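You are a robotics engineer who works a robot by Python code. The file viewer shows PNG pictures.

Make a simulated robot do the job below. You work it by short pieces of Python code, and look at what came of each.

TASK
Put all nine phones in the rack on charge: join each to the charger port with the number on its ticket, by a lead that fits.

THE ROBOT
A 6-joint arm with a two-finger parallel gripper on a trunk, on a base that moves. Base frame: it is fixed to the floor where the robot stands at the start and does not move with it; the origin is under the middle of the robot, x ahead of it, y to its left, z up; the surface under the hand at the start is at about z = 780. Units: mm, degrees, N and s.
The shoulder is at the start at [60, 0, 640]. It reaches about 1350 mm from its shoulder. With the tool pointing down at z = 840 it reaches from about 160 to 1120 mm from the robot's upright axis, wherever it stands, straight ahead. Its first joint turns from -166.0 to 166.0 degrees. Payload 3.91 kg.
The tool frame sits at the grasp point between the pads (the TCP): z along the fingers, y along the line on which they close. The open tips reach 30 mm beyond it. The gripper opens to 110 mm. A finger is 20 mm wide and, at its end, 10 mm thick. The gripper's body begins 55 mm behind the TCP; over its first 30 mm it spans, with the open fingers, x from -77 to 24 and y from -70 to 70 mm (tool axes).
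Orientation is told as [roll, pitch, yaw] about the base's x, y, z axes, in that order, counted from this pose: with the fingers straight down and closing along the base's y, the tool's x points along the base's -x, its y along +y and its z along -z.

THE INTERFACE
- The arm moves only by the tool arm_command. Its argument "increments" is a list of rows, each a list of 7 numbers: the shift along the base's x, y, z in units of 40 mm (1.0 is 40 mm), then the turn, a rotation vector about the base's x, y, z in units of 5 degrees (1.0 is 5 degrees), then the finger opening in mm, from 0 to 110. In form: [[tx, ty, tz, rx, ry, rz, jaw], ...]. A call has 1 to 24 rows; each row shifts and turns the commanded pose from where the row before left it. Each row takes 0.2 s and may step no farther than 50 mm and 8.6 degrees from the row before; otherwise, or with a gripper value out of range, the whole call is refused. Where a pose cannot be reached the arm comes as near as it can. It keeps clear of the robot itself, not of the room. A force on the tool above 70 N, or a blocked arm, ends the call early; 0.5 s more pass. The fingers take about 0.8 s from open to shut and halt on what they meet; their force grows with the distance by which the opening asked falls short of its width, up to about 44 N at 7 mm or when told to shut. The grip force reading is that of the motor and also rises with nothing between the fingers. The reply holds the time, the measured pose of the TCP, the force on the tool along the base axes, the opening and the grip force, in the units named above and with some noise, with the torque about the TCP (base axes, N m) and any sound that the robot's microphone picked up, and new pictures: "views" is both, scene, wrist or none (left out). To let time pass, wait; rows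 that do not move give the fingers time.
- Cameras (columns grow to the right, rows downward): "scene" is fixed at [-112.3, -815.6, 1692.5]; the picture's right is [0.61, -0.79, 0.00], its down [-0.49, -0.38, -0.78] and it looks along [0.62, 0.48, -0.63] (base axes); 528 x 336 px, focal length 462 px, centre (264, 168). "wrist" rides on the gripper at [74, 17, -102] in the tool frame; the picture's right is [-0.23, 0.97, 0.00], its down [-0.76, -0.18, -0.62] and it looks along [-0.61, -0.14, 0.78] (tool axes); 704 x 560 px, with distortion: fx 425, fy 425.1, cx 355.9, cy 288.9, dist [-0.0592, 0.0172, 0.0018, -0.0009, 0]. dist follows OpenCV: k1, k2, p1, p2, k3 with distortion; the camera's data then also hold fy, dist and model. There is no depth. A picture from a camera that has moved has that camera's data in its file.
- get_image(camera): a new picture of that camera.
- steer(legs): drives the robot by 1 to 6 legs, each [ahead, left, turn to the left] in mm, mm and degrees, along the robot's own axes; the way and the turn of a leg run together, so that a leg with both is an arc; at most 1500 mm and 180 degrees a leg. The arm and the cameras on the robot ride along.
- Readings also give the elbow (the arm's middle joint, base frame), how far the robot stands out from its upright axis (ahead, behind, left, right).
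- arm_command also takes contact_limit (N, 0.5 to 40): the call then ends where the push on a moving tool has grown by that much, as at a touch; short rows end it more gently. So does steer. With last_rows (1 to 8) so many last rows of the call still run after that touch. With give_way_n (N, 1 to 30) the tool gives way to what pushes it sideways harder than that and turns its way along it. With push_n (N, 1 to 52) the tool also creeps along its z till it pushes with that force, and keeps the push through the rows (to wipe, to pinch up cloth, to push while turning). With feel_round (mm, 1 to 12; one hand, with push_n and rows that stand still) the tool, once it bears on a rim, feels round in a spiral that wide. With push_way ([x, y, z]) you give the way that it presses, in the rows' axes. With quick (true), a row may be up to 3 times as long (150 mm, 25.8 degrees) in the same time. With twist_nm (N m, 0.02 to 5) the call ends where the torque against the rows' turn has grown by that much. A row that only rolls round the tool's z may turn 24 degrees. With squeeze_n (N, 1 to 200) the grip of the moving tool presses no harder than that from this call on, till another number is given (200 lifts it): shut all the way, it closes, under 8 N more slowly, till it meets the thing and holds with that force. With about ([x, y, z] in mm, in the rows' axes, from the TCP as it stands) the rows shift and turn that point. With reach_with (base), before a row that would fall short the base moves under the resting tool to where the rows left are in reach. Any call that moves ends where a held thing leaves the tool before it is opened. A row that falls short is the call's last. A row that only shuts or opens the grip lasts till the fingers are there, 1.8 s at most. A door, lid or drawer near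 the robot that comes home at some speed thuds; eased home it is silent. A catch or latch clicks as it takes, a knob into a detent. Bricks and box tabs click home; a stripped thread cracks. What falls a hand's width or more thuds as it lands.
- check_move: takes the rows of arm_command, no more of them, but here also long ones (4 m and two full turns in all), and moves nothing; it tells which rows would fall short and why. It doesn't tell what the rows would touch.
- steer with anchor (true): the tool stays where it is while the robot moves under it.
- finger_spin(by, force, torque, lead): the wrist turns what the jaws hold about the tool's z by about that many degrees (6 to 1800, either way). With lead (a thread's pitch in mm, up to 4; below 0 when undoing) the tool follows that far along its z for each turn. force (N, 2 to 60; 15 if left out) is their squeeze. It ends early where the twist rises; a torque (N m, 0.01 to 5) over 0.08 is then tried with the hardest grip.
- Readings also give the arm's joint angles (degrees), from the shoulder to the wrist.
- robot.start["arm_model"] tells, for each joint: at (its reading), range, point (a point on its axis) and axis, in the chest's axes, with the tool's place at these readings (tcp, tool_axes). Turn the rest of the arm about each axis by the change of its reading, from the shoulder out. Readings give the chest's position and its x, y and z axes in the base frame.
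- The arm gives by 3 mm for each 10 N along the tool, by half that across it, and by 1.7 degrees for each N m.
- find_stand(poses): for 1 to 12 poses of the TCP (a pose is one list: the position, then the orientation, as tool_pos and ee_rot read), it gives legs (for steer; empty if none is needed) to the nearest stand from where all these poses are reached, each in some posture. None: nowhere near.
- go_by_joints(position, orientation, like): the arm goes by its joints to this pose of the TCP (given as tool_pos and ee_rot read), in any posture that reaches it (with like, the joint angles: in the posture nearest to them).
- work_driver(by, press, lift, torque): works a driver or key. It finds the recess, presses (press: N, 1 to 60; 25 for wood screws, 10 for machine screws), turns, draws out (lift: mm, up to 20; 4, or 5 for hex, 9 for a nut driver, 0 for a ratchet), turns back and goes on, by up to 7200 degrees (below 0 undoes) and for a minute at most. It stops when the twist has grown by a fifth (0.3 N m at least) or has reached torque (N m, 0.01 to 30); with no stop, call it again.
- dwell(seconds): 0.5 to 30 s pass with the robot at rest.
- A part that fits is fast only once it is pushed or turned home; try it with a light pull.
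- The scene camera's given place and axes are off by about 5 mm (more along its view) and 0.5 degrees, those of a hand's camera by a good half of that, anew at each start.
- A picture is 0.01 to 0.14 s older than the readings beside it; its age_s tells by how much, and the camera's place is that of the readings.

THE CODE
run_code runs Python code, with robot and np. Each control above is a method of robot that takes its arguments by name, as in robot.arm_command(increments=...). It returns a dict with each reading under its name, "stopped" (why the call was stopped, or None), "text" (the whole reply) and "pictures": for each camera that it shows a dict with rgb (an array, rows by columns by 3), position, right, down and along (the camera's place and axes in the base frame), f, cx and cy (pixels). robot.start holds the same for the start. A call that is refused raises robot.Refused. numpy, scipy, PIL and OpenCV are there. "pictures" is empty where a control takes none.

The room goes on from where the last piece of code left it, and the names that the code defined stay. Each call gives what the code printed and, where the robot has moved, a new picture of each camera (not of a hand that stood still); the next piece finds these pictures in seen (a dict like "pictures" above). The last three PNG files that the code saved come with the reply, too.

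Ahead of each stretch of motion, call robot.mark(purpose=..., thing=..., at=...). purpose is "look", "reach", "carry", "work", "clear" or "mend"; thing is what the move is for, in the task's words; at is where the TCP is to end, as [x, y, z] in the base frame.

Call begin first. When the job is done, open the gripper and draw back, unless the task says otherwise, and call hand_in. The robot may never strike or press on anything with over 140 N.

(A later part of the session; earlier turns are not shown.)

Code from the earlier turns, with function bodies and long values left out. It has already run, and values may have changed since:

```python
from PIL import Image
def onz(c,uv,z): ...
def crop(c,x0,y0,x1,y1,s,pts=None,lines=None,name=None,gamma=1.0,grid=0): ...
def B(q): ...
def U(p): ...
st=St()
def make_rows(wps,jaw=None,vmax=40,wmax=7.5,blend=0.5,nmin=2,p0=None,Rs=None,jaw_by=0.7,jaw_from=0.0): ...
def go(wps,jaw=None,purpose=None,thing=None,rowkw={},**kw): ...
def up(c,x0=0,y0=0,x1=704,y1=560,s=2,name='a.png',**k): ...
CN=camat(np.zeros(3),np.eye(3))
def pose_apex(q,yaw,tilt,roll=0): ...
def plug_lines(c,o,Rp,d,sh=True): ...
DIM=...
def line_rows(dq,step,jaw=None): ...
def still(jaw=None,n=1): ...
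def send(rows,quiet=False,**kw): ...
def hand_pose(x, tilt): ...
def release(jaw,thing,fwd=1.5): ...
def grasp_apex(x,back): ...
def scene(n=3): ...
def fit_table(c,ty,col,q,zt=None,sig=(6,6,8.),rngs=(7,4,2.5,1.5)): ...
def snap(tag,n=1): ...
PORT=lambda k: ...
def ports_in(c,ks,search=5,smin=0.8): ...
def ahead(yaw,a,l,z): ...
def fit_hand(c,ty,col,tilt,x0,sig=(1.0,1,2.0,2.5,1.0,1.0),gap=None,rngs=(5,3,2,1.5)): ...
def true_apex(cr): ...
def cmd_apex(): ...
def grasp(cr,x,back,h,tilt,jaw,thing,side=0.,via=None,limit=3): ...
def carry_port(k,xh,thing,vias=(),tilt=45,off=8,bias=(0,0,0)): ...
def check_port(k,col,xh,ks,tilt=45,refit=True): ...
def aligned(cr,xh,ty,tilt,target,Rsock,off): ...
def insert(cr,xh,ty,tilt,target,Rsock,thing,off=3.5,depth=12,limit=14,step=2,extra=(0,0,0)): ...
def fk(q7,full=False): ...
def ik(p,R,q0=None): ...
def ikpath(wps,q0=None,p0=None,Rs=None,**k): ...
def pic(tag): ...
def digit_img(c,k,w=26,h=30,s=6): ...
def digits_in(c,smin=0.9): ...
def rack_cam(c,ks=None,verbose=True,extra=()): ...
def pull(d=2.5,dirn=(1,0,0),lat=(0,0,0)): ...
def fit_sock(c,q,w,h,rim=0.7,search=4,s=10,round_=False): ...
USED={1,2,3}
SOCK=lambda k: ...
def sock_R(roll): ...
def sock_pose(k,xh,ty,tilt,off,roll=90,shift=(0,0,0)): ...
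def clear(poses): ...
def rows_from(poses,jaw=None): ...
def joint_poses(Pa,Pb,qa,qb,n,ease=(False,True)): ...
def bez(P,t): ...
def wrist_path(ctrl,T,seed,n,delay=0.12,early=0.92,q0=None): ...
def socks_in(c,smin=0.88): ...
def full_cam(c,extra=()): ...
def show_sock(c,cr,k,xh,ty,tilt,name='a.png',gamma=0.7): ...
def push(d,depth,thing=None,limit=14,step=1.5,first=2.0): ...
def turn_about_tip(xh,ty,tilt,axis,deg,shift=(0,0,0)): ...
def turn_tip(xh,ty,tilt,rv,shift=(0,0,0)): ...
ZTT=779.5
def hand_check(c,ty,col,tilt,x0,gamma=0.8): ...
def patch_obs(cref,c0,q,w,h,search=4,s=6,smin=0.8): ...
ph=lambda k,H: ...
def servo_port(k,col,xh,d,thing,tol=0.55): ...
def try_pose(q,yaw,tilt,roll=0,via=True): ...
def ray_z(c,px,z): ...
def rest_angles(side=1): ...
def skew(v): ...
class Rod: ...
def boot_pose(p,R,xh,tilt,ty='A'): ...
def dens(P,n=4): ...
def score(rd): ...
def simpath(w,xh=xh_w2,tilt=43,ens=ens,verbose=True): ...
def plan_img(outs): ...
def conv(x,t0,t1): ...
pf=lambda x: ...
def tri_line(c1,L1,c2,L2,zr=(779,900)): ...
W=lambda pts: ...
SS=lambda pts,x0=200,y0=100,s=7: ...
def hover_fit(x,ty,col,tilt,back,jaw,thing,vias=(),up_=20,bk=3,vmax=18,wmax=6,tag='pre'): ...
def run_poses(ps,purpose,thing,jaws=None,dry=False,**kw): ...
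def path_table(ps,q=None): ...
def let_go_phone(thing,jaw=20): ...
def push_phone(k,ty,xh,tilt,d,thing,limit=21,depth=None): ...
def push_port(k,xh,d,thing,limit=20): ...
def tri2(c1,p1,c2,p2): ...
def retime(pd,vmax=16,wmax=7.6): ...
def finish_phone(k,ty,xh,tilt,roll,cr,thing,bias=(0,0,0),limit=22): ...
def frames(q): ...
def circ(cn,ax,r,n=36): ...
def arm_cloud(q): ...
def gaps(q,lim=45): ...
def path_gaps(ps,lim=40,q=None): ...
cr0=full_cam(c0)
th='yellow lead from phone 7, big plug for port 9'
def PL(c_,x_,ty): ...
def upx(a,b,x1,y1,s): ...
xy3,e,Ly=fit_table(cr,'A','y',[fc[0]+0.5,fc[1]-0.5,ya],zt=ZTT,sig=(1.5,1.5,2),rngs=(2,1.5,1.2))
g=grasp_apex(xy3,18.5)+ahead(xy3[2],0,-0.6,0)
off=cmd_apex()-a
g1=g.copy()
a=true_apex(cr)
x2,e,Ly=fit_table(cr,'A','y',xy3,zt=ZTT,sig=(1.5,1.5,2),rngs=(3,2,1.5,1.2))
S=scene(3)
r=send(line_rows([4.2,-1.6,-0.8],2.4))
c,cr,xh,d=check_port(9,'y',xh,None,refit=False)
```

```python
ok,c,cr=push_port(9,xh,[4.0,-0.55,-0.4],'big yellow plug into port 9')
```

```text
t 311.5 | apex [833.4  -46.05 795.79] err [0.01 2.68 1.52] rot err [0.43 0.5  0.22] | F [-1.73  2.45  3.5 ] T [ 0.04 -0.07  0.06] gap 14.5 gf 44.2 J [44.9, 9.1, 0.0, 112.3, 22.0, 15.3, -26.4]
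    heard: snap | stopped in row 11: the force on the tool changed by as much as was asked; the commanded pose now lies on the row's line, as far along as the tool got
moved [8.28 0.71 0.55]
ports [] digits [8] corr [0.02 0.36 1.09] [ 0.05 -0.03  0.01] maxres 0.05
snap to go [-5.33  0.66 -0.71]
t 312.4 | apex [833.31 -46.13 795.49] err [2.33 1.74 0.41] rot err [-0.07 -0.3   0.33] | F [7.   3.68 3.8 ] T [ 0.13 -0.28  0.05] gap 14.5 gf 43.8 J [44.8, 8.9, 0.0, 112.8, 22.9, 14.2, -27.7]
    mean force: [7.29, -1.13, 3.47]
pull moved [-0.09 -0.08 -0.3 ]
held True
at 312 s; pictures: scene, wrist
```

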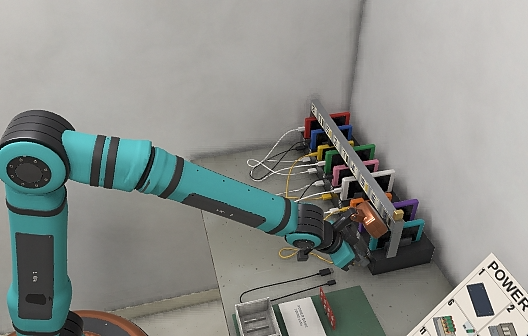

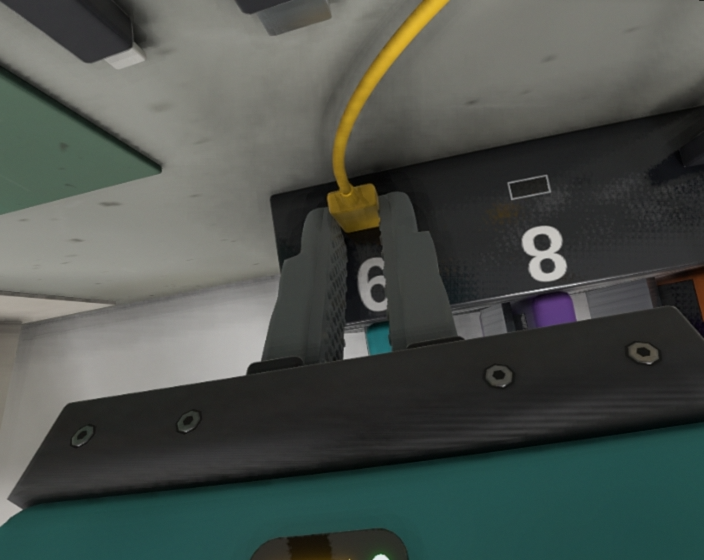

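```python
USED.add(9)
release(23,'big yellow plug in port 9',fwd=2)
q=cmd_apex(); th='black lead for phone 9, big plug for port 8'
xk0=fit_table(cr0,'A','k',[756,-44,0],zt=ZTT)[0]; print(xk0)
c,cr,x=hover_fit(xk0,'A','k',45,18.5,23,th,vias=[pose_apex(q+[-10,0,13],0,45),pose_apex([785,-48,812],0,45)],up_=20,bk=-3,vmax=16,wmax=3)
xx,e,L=fit_table(cr,'A','y',[854,PORT(9)[1],0],zt=PORT(9)[2]-3.8,sig=(6,1,2),rngs=(5,3,2,1.5)); print('port 9 plug',xx,e)
S=scene(3); crop(S,200,140,380,300,6,name='s3.png');
```

```text
[757.02 -42.25   2.9 ]
max step 15.7 1.0 8
max u, max v, min z: {'body': (794, 7, 850), 'brown': (864, -6, 916), 'cam': (700, -15, 825), 'block': (807, -28, 887), 'fing': (844, -22, 799), 'wrist': (753, 3, 890)}
t 315.3 | apex [741.97 -42.98 799.62] err [ 0.43  0.   -1.38] rot err [0.07 0.   0.07] | F [-0.62  0.16  0.3 ] T [-0.01  0.02  0.  ] gap 22.4 gf 0.1 J [46.5, 0.8, 0.0, 121.8, 34.6, 15.5, -42.3]
sockets []
ports [8] digits [7, 8, 9] corr [1.61 0.95 1.2 ] [ 0.08 -0.12 -0.04] maxres 0.25
plug [756.   -42.52   1.82] (0.33, 96) apex [743.64 -42.   800.84] cmd [741.54 -43.04 801.  ]
port 9 plug [853.35 -45.13   1.1 ] (0.26, 43)
at 315 s; pictures: scene, wrist, a.png, s3.png
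```

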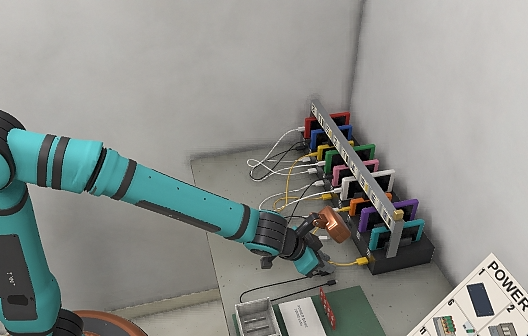

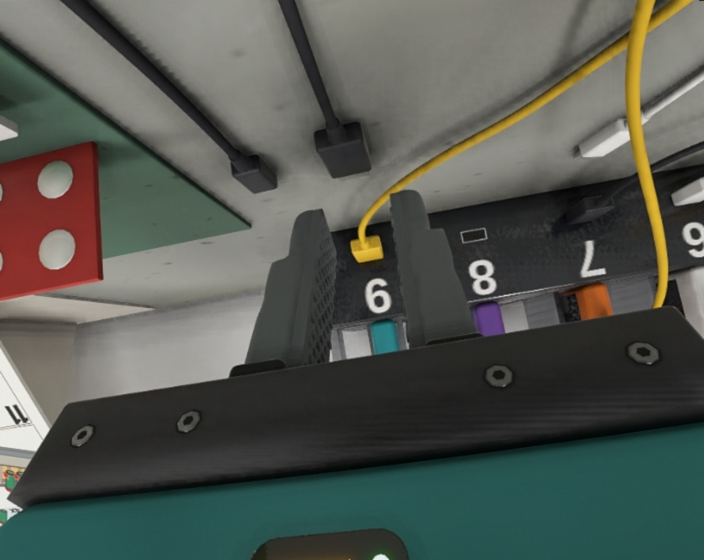

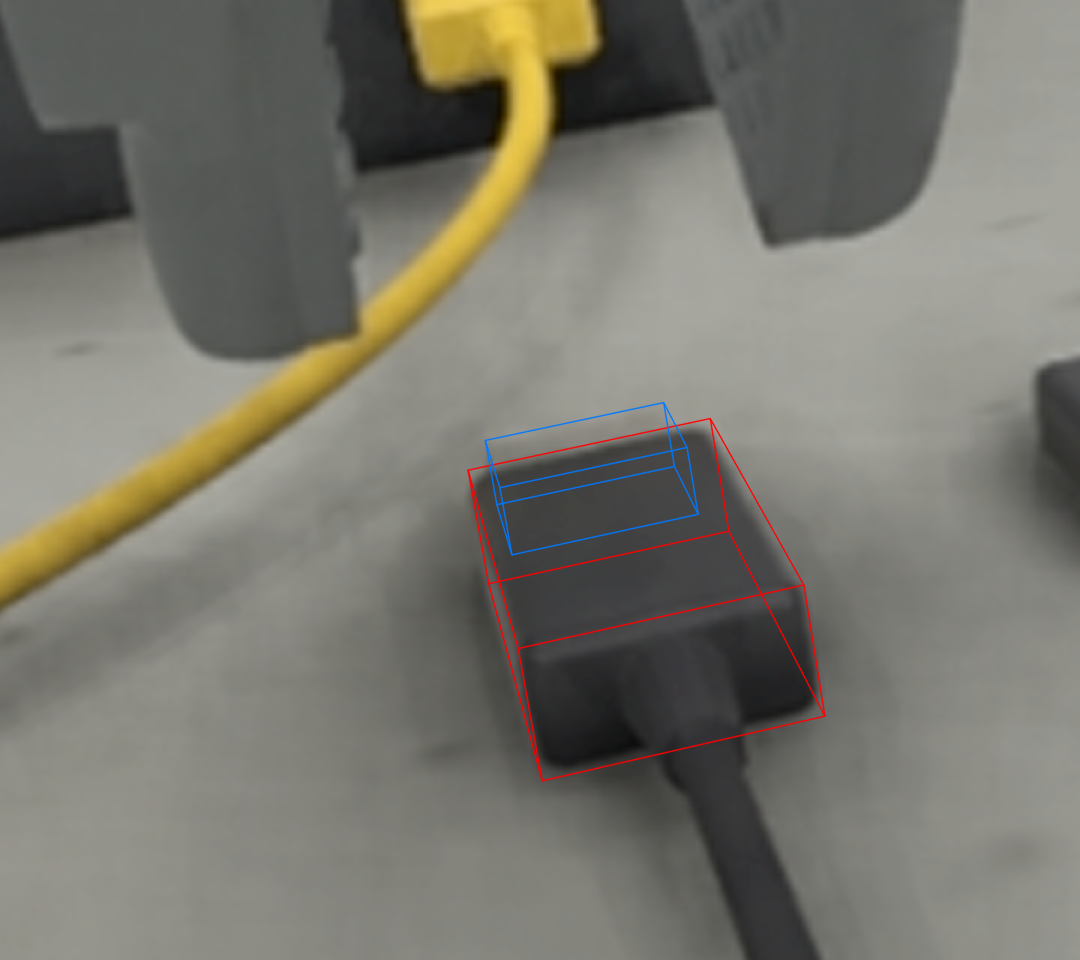

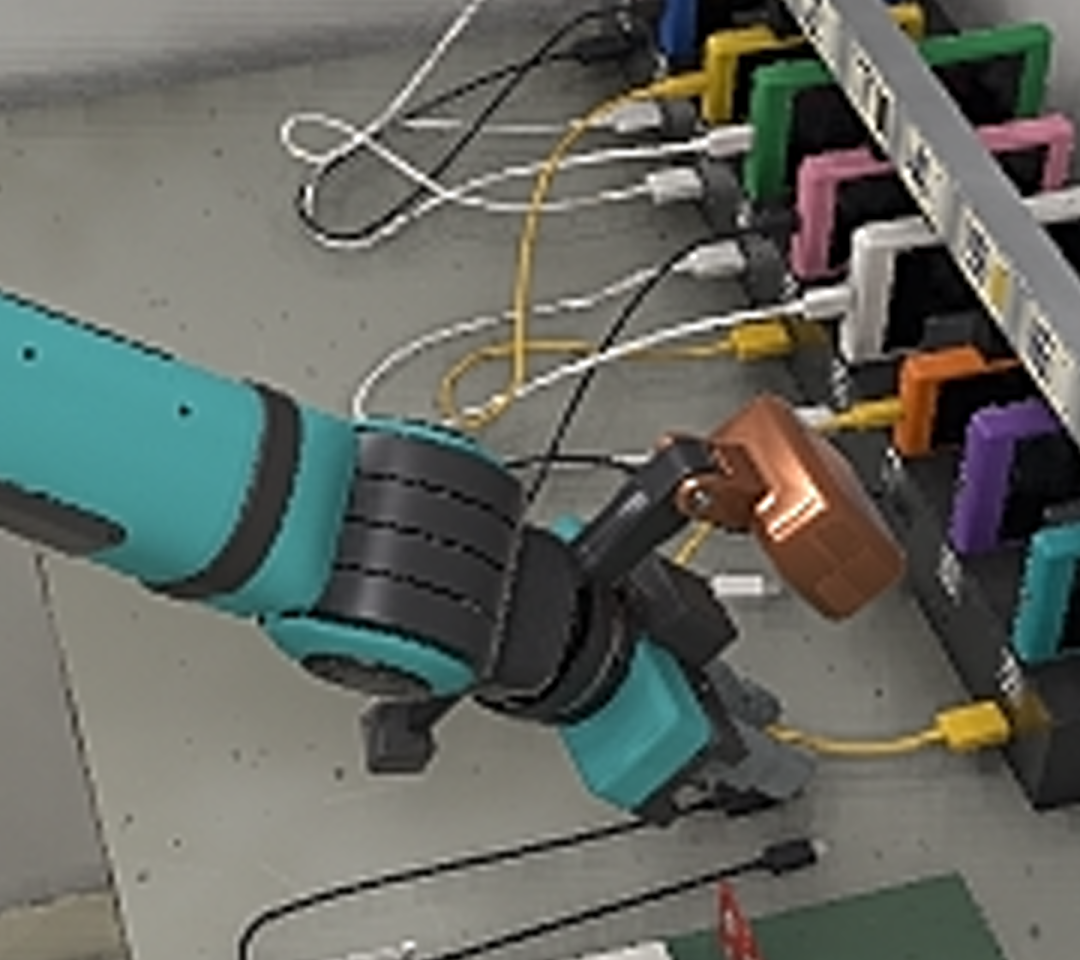

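```python
x=np.array([756.4,-42.5,2.0])
r=grasp(cr,x,18.5,1.9,45,23,th)
c=snap('k0A low',3); cr=full_cam(c); a=true_apex(cr); print('apex',a,'want',grasp_apex(x,18.5))
assert not r['stopped'] and np.linalg.norm((a-grasp_apex(x,18.5))[:2])<2.6 and a[2]<ZTT+3.6
r=send(still(0,2)); c=snap('k0A grip',4)
xh,e,E=fit_hand(c,'A','k',45,[x[0]-a[0],0,ZTT+4.2-a[2],0,0,0],sig=(0.2,0.5,1,0.7,0.7,0.6),rngs=(3,2,1.5,1.2)); print(xh,e)
Image.fromarray(crop(c,310,170,400,250,9,lines=plug_lines(CN,*hand_pose(xh,45),DIM['A']),pts=[e[4] for e in E],gamma=0.6)).save('grip.png')
assert abs(r['finger_gap']-14.5)<0.5
r=carry_port(8,xh,th,vias=[pose_apex([756,-28,809],1,45),pose_apex([782,8,808],0,45)],bias=(-1,-2,-0.5))
c,cr,xh,d=check_port(8,'k',xh,None,refit=False)
S=scene(3); crop(S,200,160,380,320,6,name='s3.png');
```

```text
t 316.9 | apex [735.96 -43.68 780.97] err [ 0.25  0.46 -0.54] rot err [0.06 0.2  0.07] | F [ 0.32 -0.26 -0.1 ] T [-0.02 -0.04  0.01] gap 22.4 gf 0.1 J [46.5, 1.2, 0.0, 123.5, 37.0, 13.6, -44.3]
sockets []
ports [8] digits [7, 8, 9] corr [1.72 1.24 1.25] [ 0.13 -0.12 -0.  ] maxres 0.3
apex [737.74 -42.37 782.25] want [737.91 -43.15 779.6 ]
t 317.7 | apex [736.15 -43.5  781.34] err [ 0.48  0.64 -0.14] rot err [0.06 0.3  0.07] | F [0.58 0.56 0.2 ] T [-0.02  0.02  0.  ] gap 14.7 gf 43.3 J [46.4, 1.2, 0.0, 123.4, 36.5, 13.7, -43.8]
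    mean force: [-0.07, 0.06, -0.12]
[18.69 -0.33  1.06  0.18  0.28 -0.18] (0.15, 46)
t 320.2 | apex [820.53  16.38 795.34] err [ 2.07  1.21 -1.32] rot err [-0.14  0.3   0.16] | F [ 0.04 -0.72  0.5 ] T [ 0.04 -0.02  0.02] gap 14.7 gf 44.2 J [39.1, 7.3, 0.0, 114.6, 5.6, 13.3, -6.8]
ports [] digits [7, 9] corr [0.3  1.02 0.98] [ 0.16 -0.04  0.04] maxres 0.1
to go [6.75 0.05 1.  ]
at 320 s; pictures: scene, wrist, grip.png, a.png, s3.png
```

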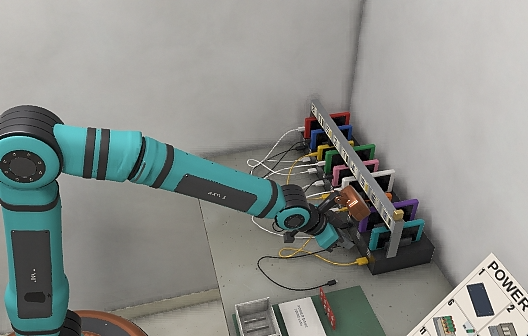

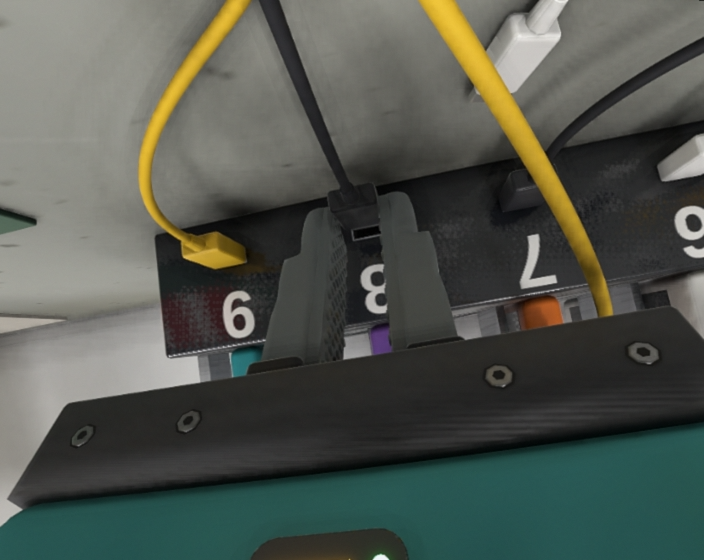

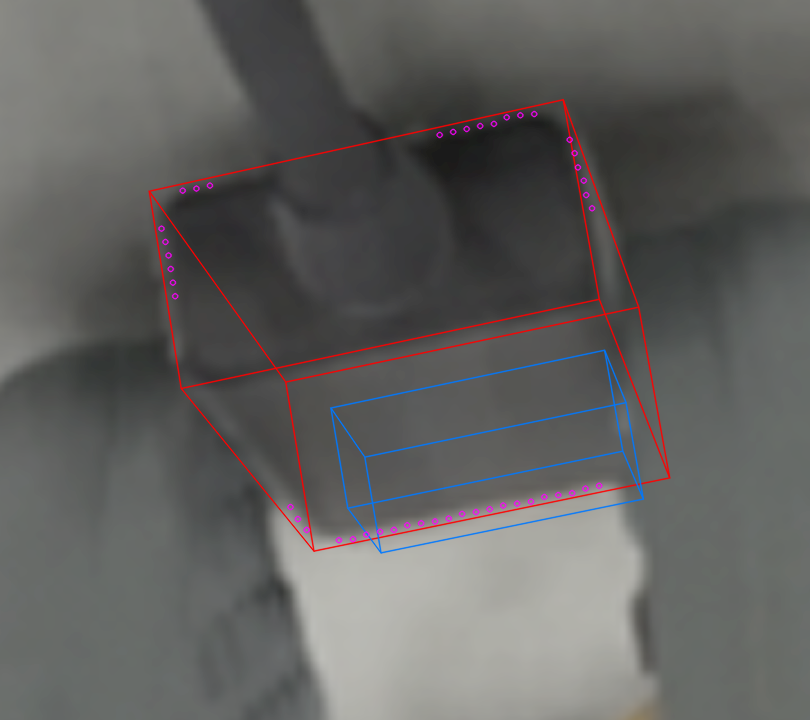

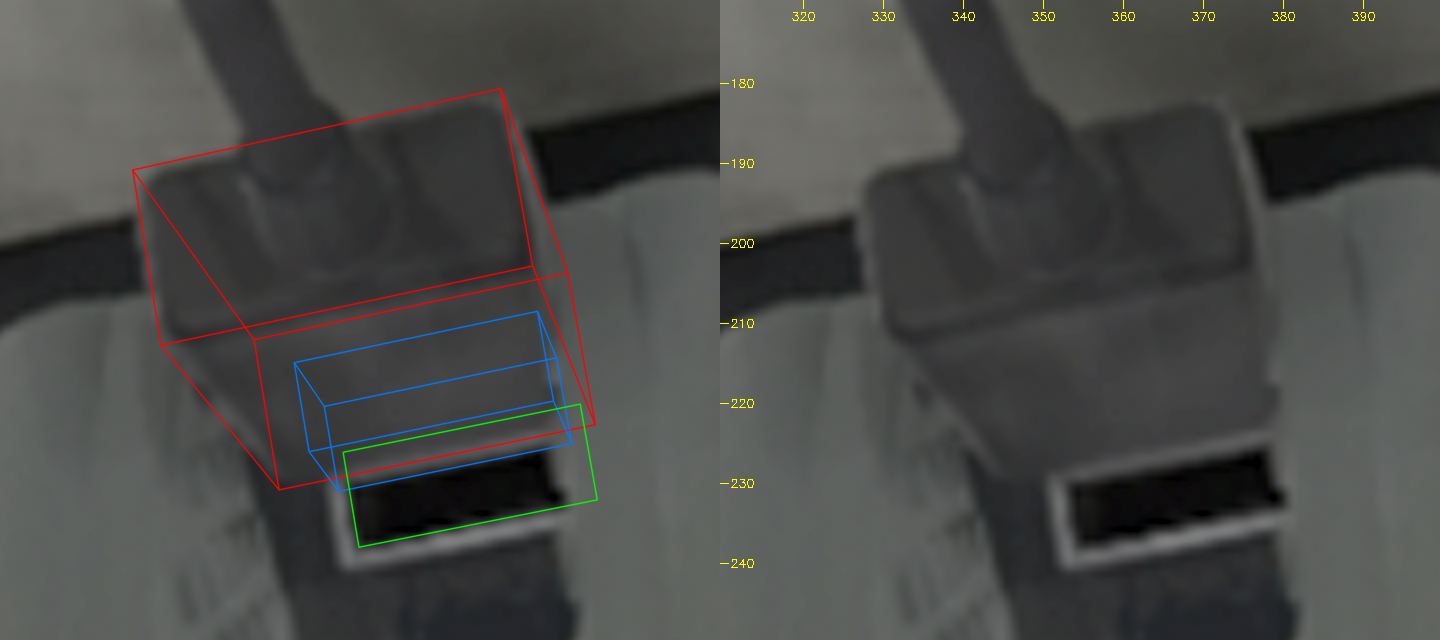

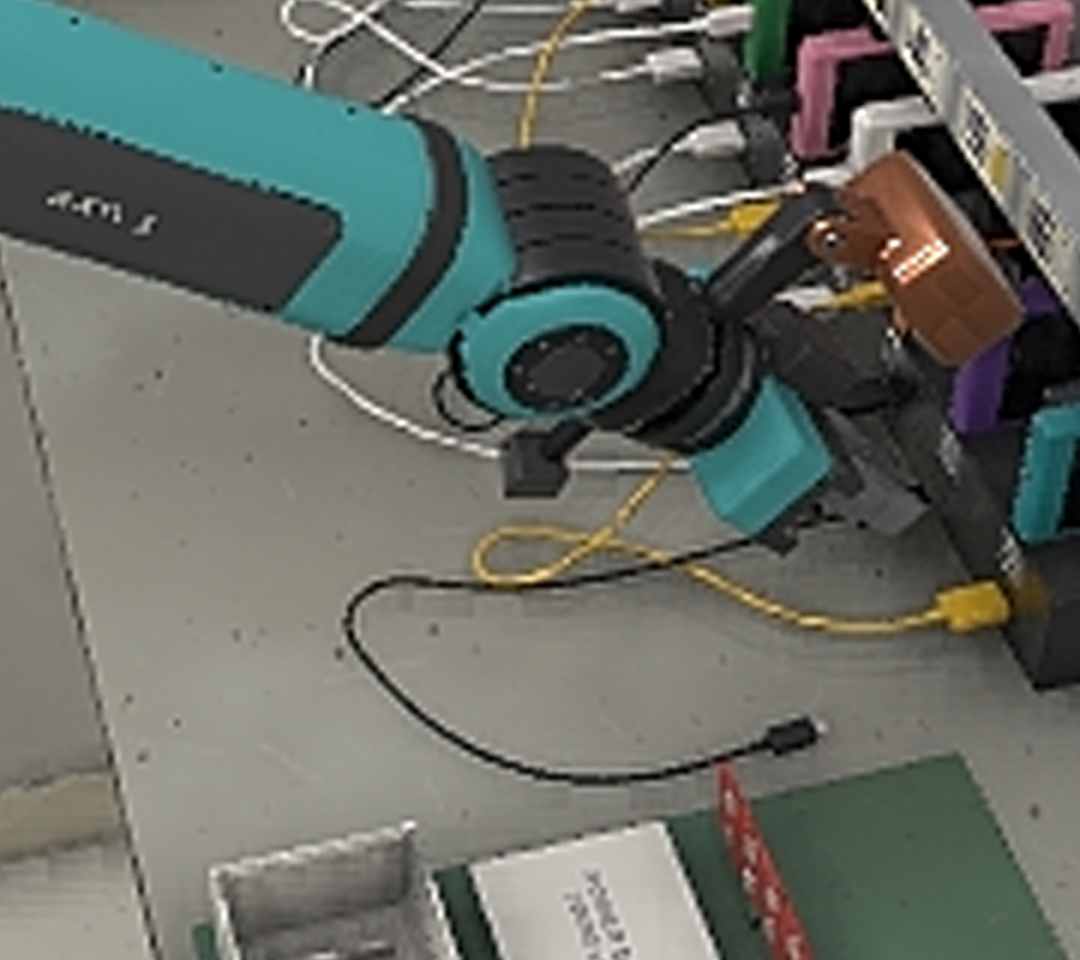

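```python
ok,c,cr=push_port(8,xh,[6.7,-0.25,1.05],'big black plug into port 8')
```

```text
t 323.5 | apex [835.01  16.06 797.82] err [0.01 1.16 0.23] rot err [-0.14  0.8   0.36] | F [-3.6   0.28  0.8 ] T [0.02 0.04 0.03] gap 14.7 gf 43.9 J [39.0, 8.6, 0.0, 112.6, 4.6, 14.4, -5.9]
    heard: snap | stopped in row 12: the force on the tool changed by as much as was asked; the commanded pose now lies on the row's line, as far along as the tool got
moved [14.47 -0.33  2.48]
ports [] digits [7, 9] corr [0.87 1.35 0.42] [ 0.   -0.01  0.06] maxres 0.07
snap to go [-8.29  0.01 -0.67]
t 324.1 | apex [835.    16.19 797.62] err [ 2.4   0.9  -0.26] rot err [-0.   0.  -0.2] | F [ 5.14 -0.49 -2.2 ] T [-0.09 -0.04 -0.05] gap 14.7 gf 44.2 J [38.9, 8.4, 0.0, 113.0, 3.8, 13.5, -4.5]
    mean force: [2.68, -3.11, -2.28]
pull moved [-0.01  0.13 -0.21]
held True
at 324 s; pictures: scene, wrist
```

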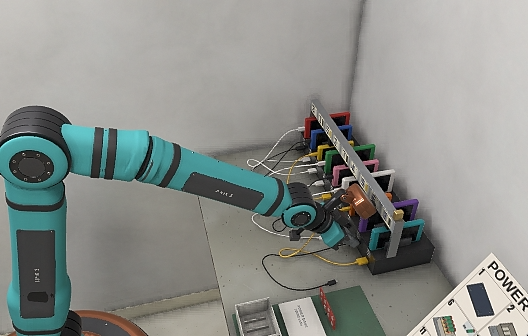

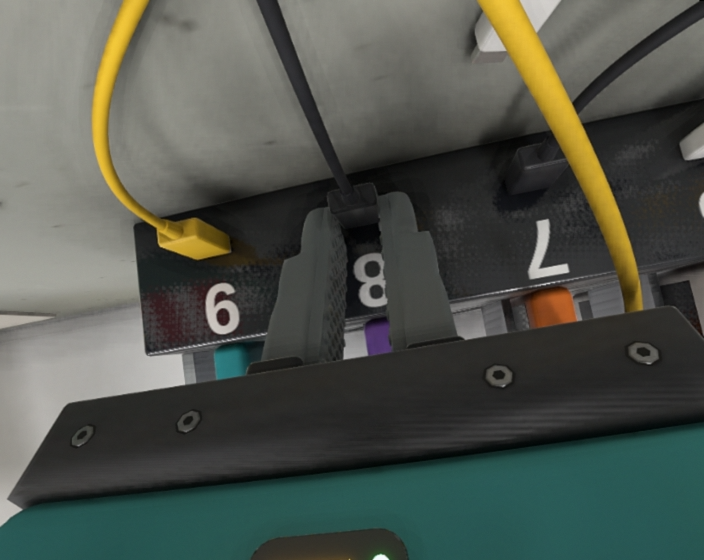

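```python
USED.add(8)
release(19,'big black plug in port 8',fwd=2)
q=cmd_apex(); th='white lead from port 6, small plug for phone 8'
w=[pose_apex(q+[-11,0,14],0,45),pose_apex([800,38,815],-8,45),pose_apex([780,59,812],-14,45)]
rows,ps=make_rows(w,vmax=14,wmax=5,blend=0.9)
r=run_poses(ps,'reach',th)
c=snap('w1s high',4); cr=full_cam(c); up(c,240,60,480,260,5,gamma=0.8)
S=scene(4); crop(S,280,200,370,270,11,name='s3.png');
```

```text
max step 13.0 2.9 8
max u, max v, min z: {'body': (796, 133, 852), 'brown': (866, 102, 918), 'cam': (702, 130, 827), 'block': (809, 91, 889), 'fing': (846, 93, 802), 'wrist': (755, 148, 892)}
t 327.4 | apex [781.44  59.45 811.92] err [ 1.43  0.42 -0.08] rot err [ 0.07 -0.02 -0.03] | F [ 1.02 -0.35  0.8 ] T [-0.05  0.02 -0.01] gap 18.5 gf 0.0 J [31.2, 3.8, 0.0, 117.0, -42.4, 21.0, 55.0]
sockets []
ports [] digits [6, 9] corr [1.28 1.69 0.45] [ 0.13 -0.05  0.15] maxres 0.09
at 327 s; pictures: scene, wrist, a.png, s3.png
```

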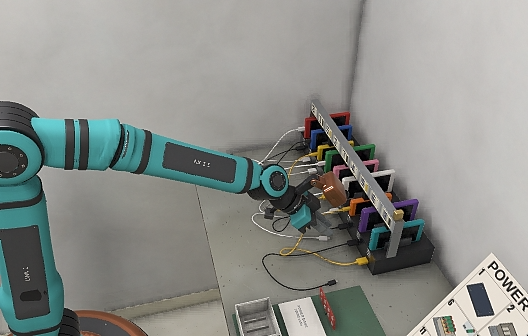

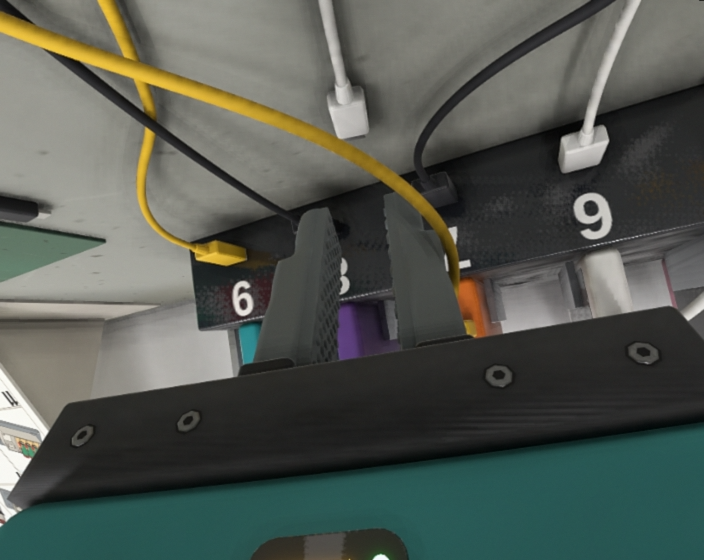

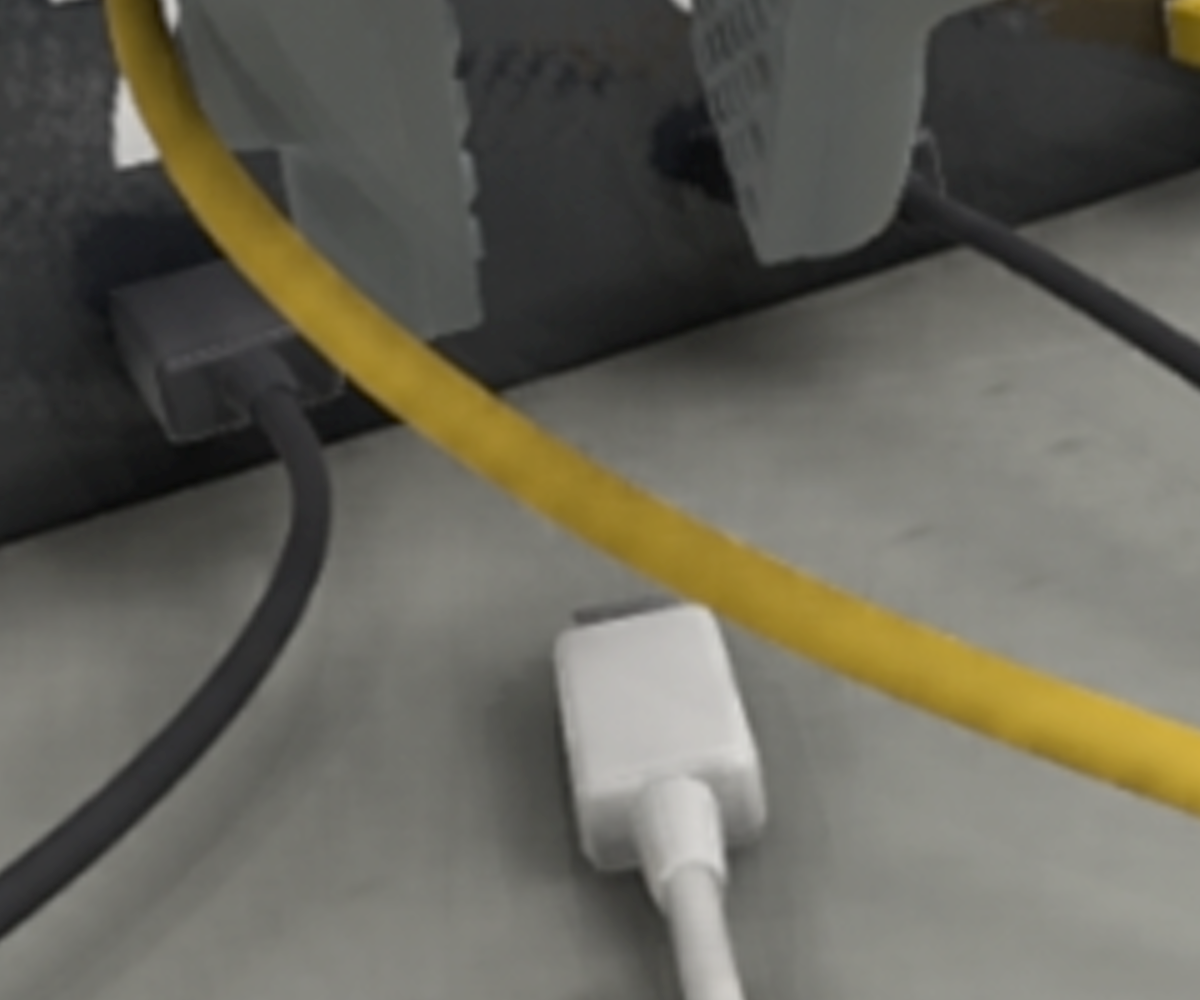

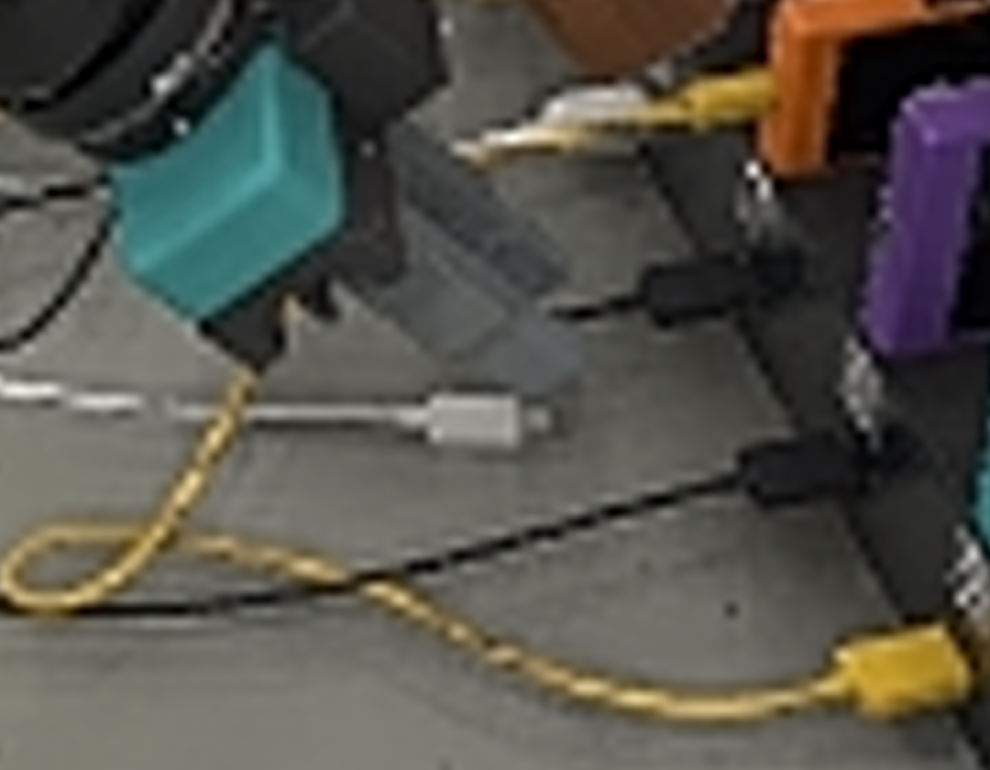

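```python
p0=U(onz(cr,upx(635,615,480,260,5),ZTT+6.5)[0])
xw,e,L=fit_table(cr,'C','w',[p0[0],p0[1],-19],zt=ZTT); print(p0,xw,e)
assert e[0]<0.3
c,cr,x=hover_fit(xw,'C','w',54,16.3,18,th,up_=13,bk=0,vmax=8,wmax=3.5)
print(xw,x)
```

```text
[790.35  61.74 786.  ] [791.    61.89 -17.52] (0.49, 75)
Traceback (most recent call last):
  File "code171", line 3, in <module>
    assert e[0]<0.3
           ^^^^^^^^
AssertionError
at 327 s; pictures: none, as the robot has not moved
```

```python
out=[]
for dz in (-1,0,1):
    xx,e,L=fit_table(cr,'C','w',[790.5+dz*-1.7,61.7,-19],zt=ZTT+dz,rngs=(3,2,1.5,1.2)); print(dz,xx,e); out.append(crop(c,320,75,380,150,9,lines=L,gamma=0.8))
Image.fromarray(np.hstack(out)).save('f.png')
```

```text
-1 [792.89  61.26 -17.54] (0.44, 72)
0 [791.    61.89 -17.52] (0.38, 75)
1 [789.12  62.51 -17.61] (0.28, 76)
at 327 s; pictures: f.png
```

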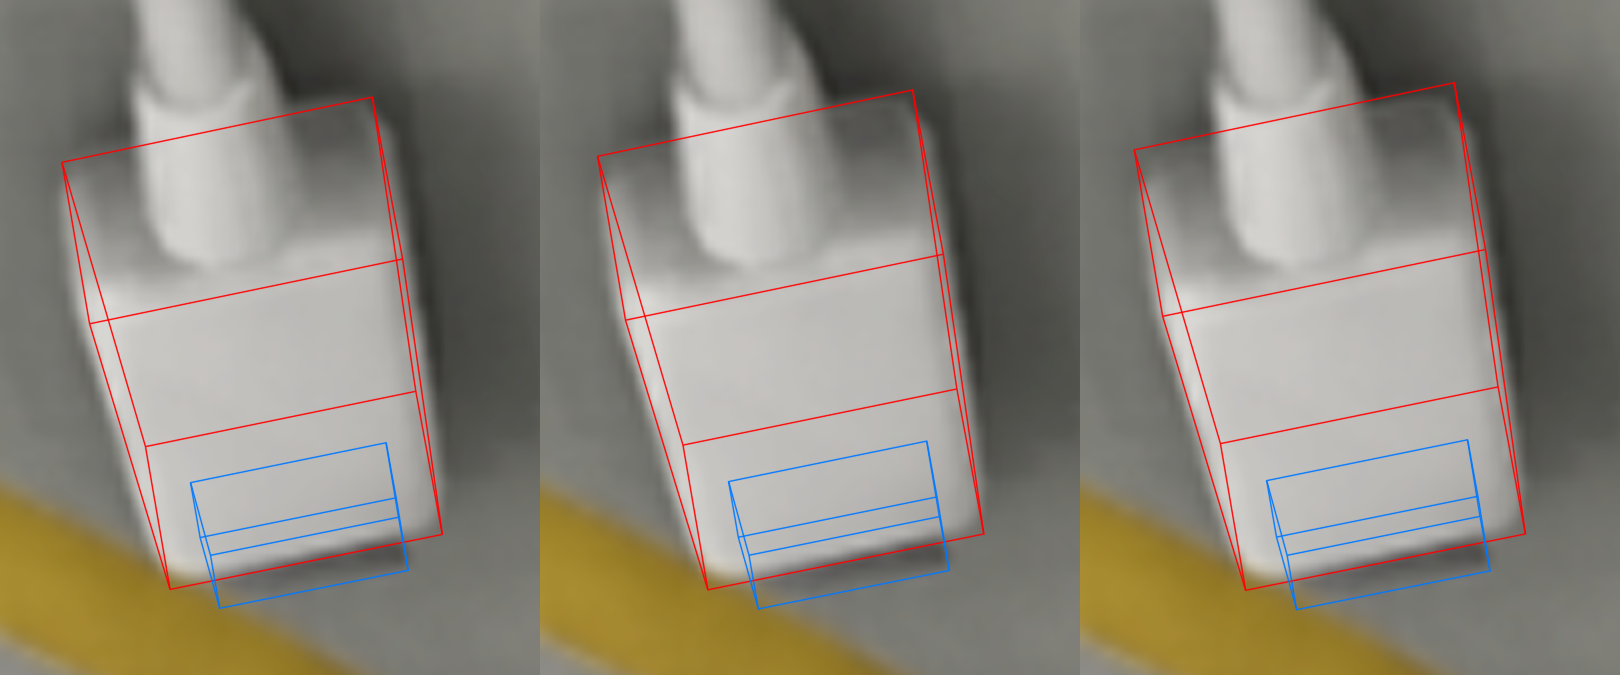

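```python
xw=np.array([790.5,62.05,-17.6])
c,cr,x=hover_fit(xw,'C','w',54,16.3,18.5,th,up_=13,bk=0,vmax=8,wmax=3.5)
print(xw,x)
```

```text
max step 7.4 2.9 5
max u, max v, min z: {'body': (756, 149, 833), 'brown': (818, 119, 910), 'cam': (659, 150, 795), 'block': (760, 107, 874), 'fing': (798, 107, 794), 'wrist': (705, 172, 862)}
t 329.0 | apex [773.96  68.09 794.98] err [-1.02  1.06  0.98] rot err [ 0.06 -0.02  0.08] | F [ 0.54 -0.72 -1.  ] T [0.03 0.02 0.  ] gap 18.6 gf 0.0 J [28.2, 3.8, 0.0, 122.3, -82.7, 21.3, 98.6]
sockets []
ports [] digits [6, 9] corr [1.94 2.15 0.02] [0.16 0.   0.24] maxres 0.12
plug [790.52  62.08 -16.57] (0.5, 31) apex [775.92  70.38 794.98] cmd [774.96  66.98 794.  ]
[790.5   62.05 -17.6 ] [790.52  62.08 -16.57]
at 329 s; pictures: scene, wrist, a.png
```

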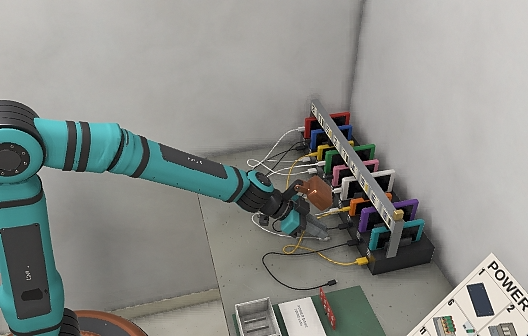

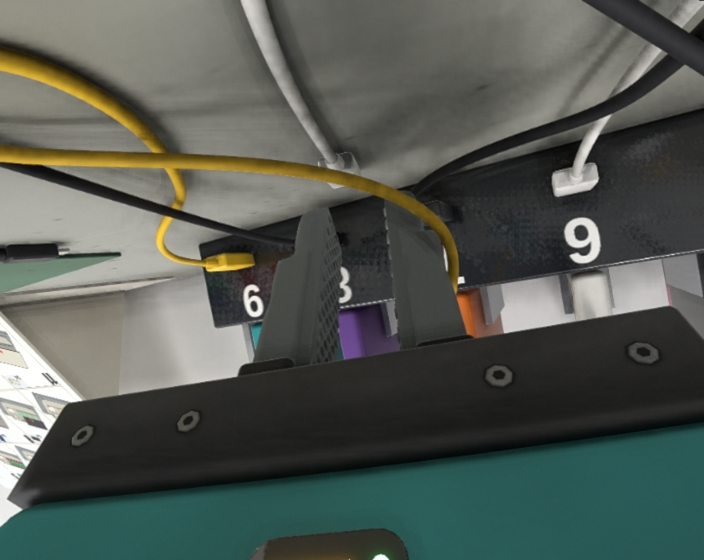

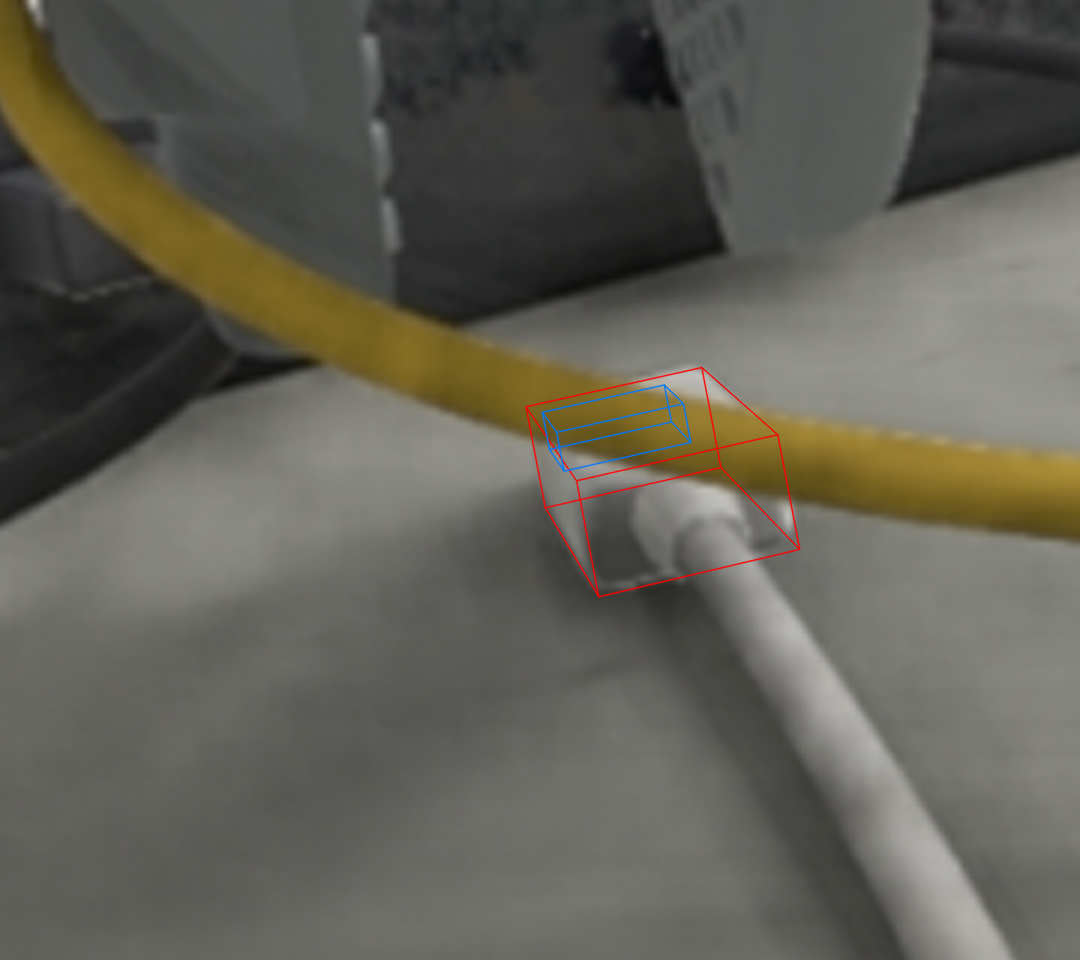

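```python
x=np.array([790.5,62.05,-17.4])
g=grasp_apex(x,16.3); g[2]=ZTT+1.3; g=g+cmd_apex()-true_apex(cr)
r=go([pose_apex(g+[0,0,8.5],x[2],54),pose_apex(g,x[2],54)],purpose='reach',thing=th,rowkw=dict(vmax=3.5,wmax=2.5,blend=0.3),contact_limit=3)
c=snap('w1s low',3); cr=full_cam(c); a=true_apex(cr); print('apex',a,'want',grasp_apex(x,16.3))
up(c,290,150,420,260,8,lines=PL(cr,x,'C'),gamma=0.8,name='low.png')
assert not r['stopped'] and np.linalg.norm((a-grasp_apex(x,16.3))[:2])<2.6 and a[2]<ZTT+3.0
r=send(still(0,2)); c=snap('w1s grip',4); xh=hand_check(c,'C','w',54,[16.5,0,2,0,0,0])
cw=pic('w2s grip')
Image.fromarray(np.hstack([crop(c,315,170,395,240,8,lines=plug_lines(CN,*hand_pose(xh,54),DIM['C']),gamma=0.8),crop(c,315,170,395,240,8,gamma=0.8,grid=10),crop(cw,315,170,395,240,8,gamma=0.8,grid=10)])).save('a.png')
```

```text
t 330.7 | apex [773.97  65.08 779.68] err [-0.02  1.57 -0.14] rot err [ 0.11 -0.04 -0.24] | F [-0.32 -0.24  0.7 ] T [ 0.03 -0.03 -0.03] gap 18.3 gf 0.1 J [28.6, 4.5, 0.0, 123.2, -87.1, 20.9, 103.1]
sockets []
ports [] digits [6, 8] corr [0.86 2.   0.91] [ 0.12 -0.06  0.18] maxres 0.1
apex [774.87  67.19 780.6 ] want [774.95  66.92 779.6 ]
t 331.4 | apex [774.27  65.19 780.08] err [0.28 1.67 0.26] rot err [ 0.06 -0.02 -0.12] | F [ 0.18 -0.24  0.3 ] T [-0.01  0.04  0.01] gap 10.6 gf 43.8 J [28.6, 4.5, 0.0, 123.2, -86.7, 20.9, 102.7]
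    mean force: [0.29, -0.04, 0.24]
hand [16.49 -0.4   3.09  2.2  -0.23  0.09] (0.13, 19)
at 331 s; pictures: scene, wrist, low.png, a.png
```

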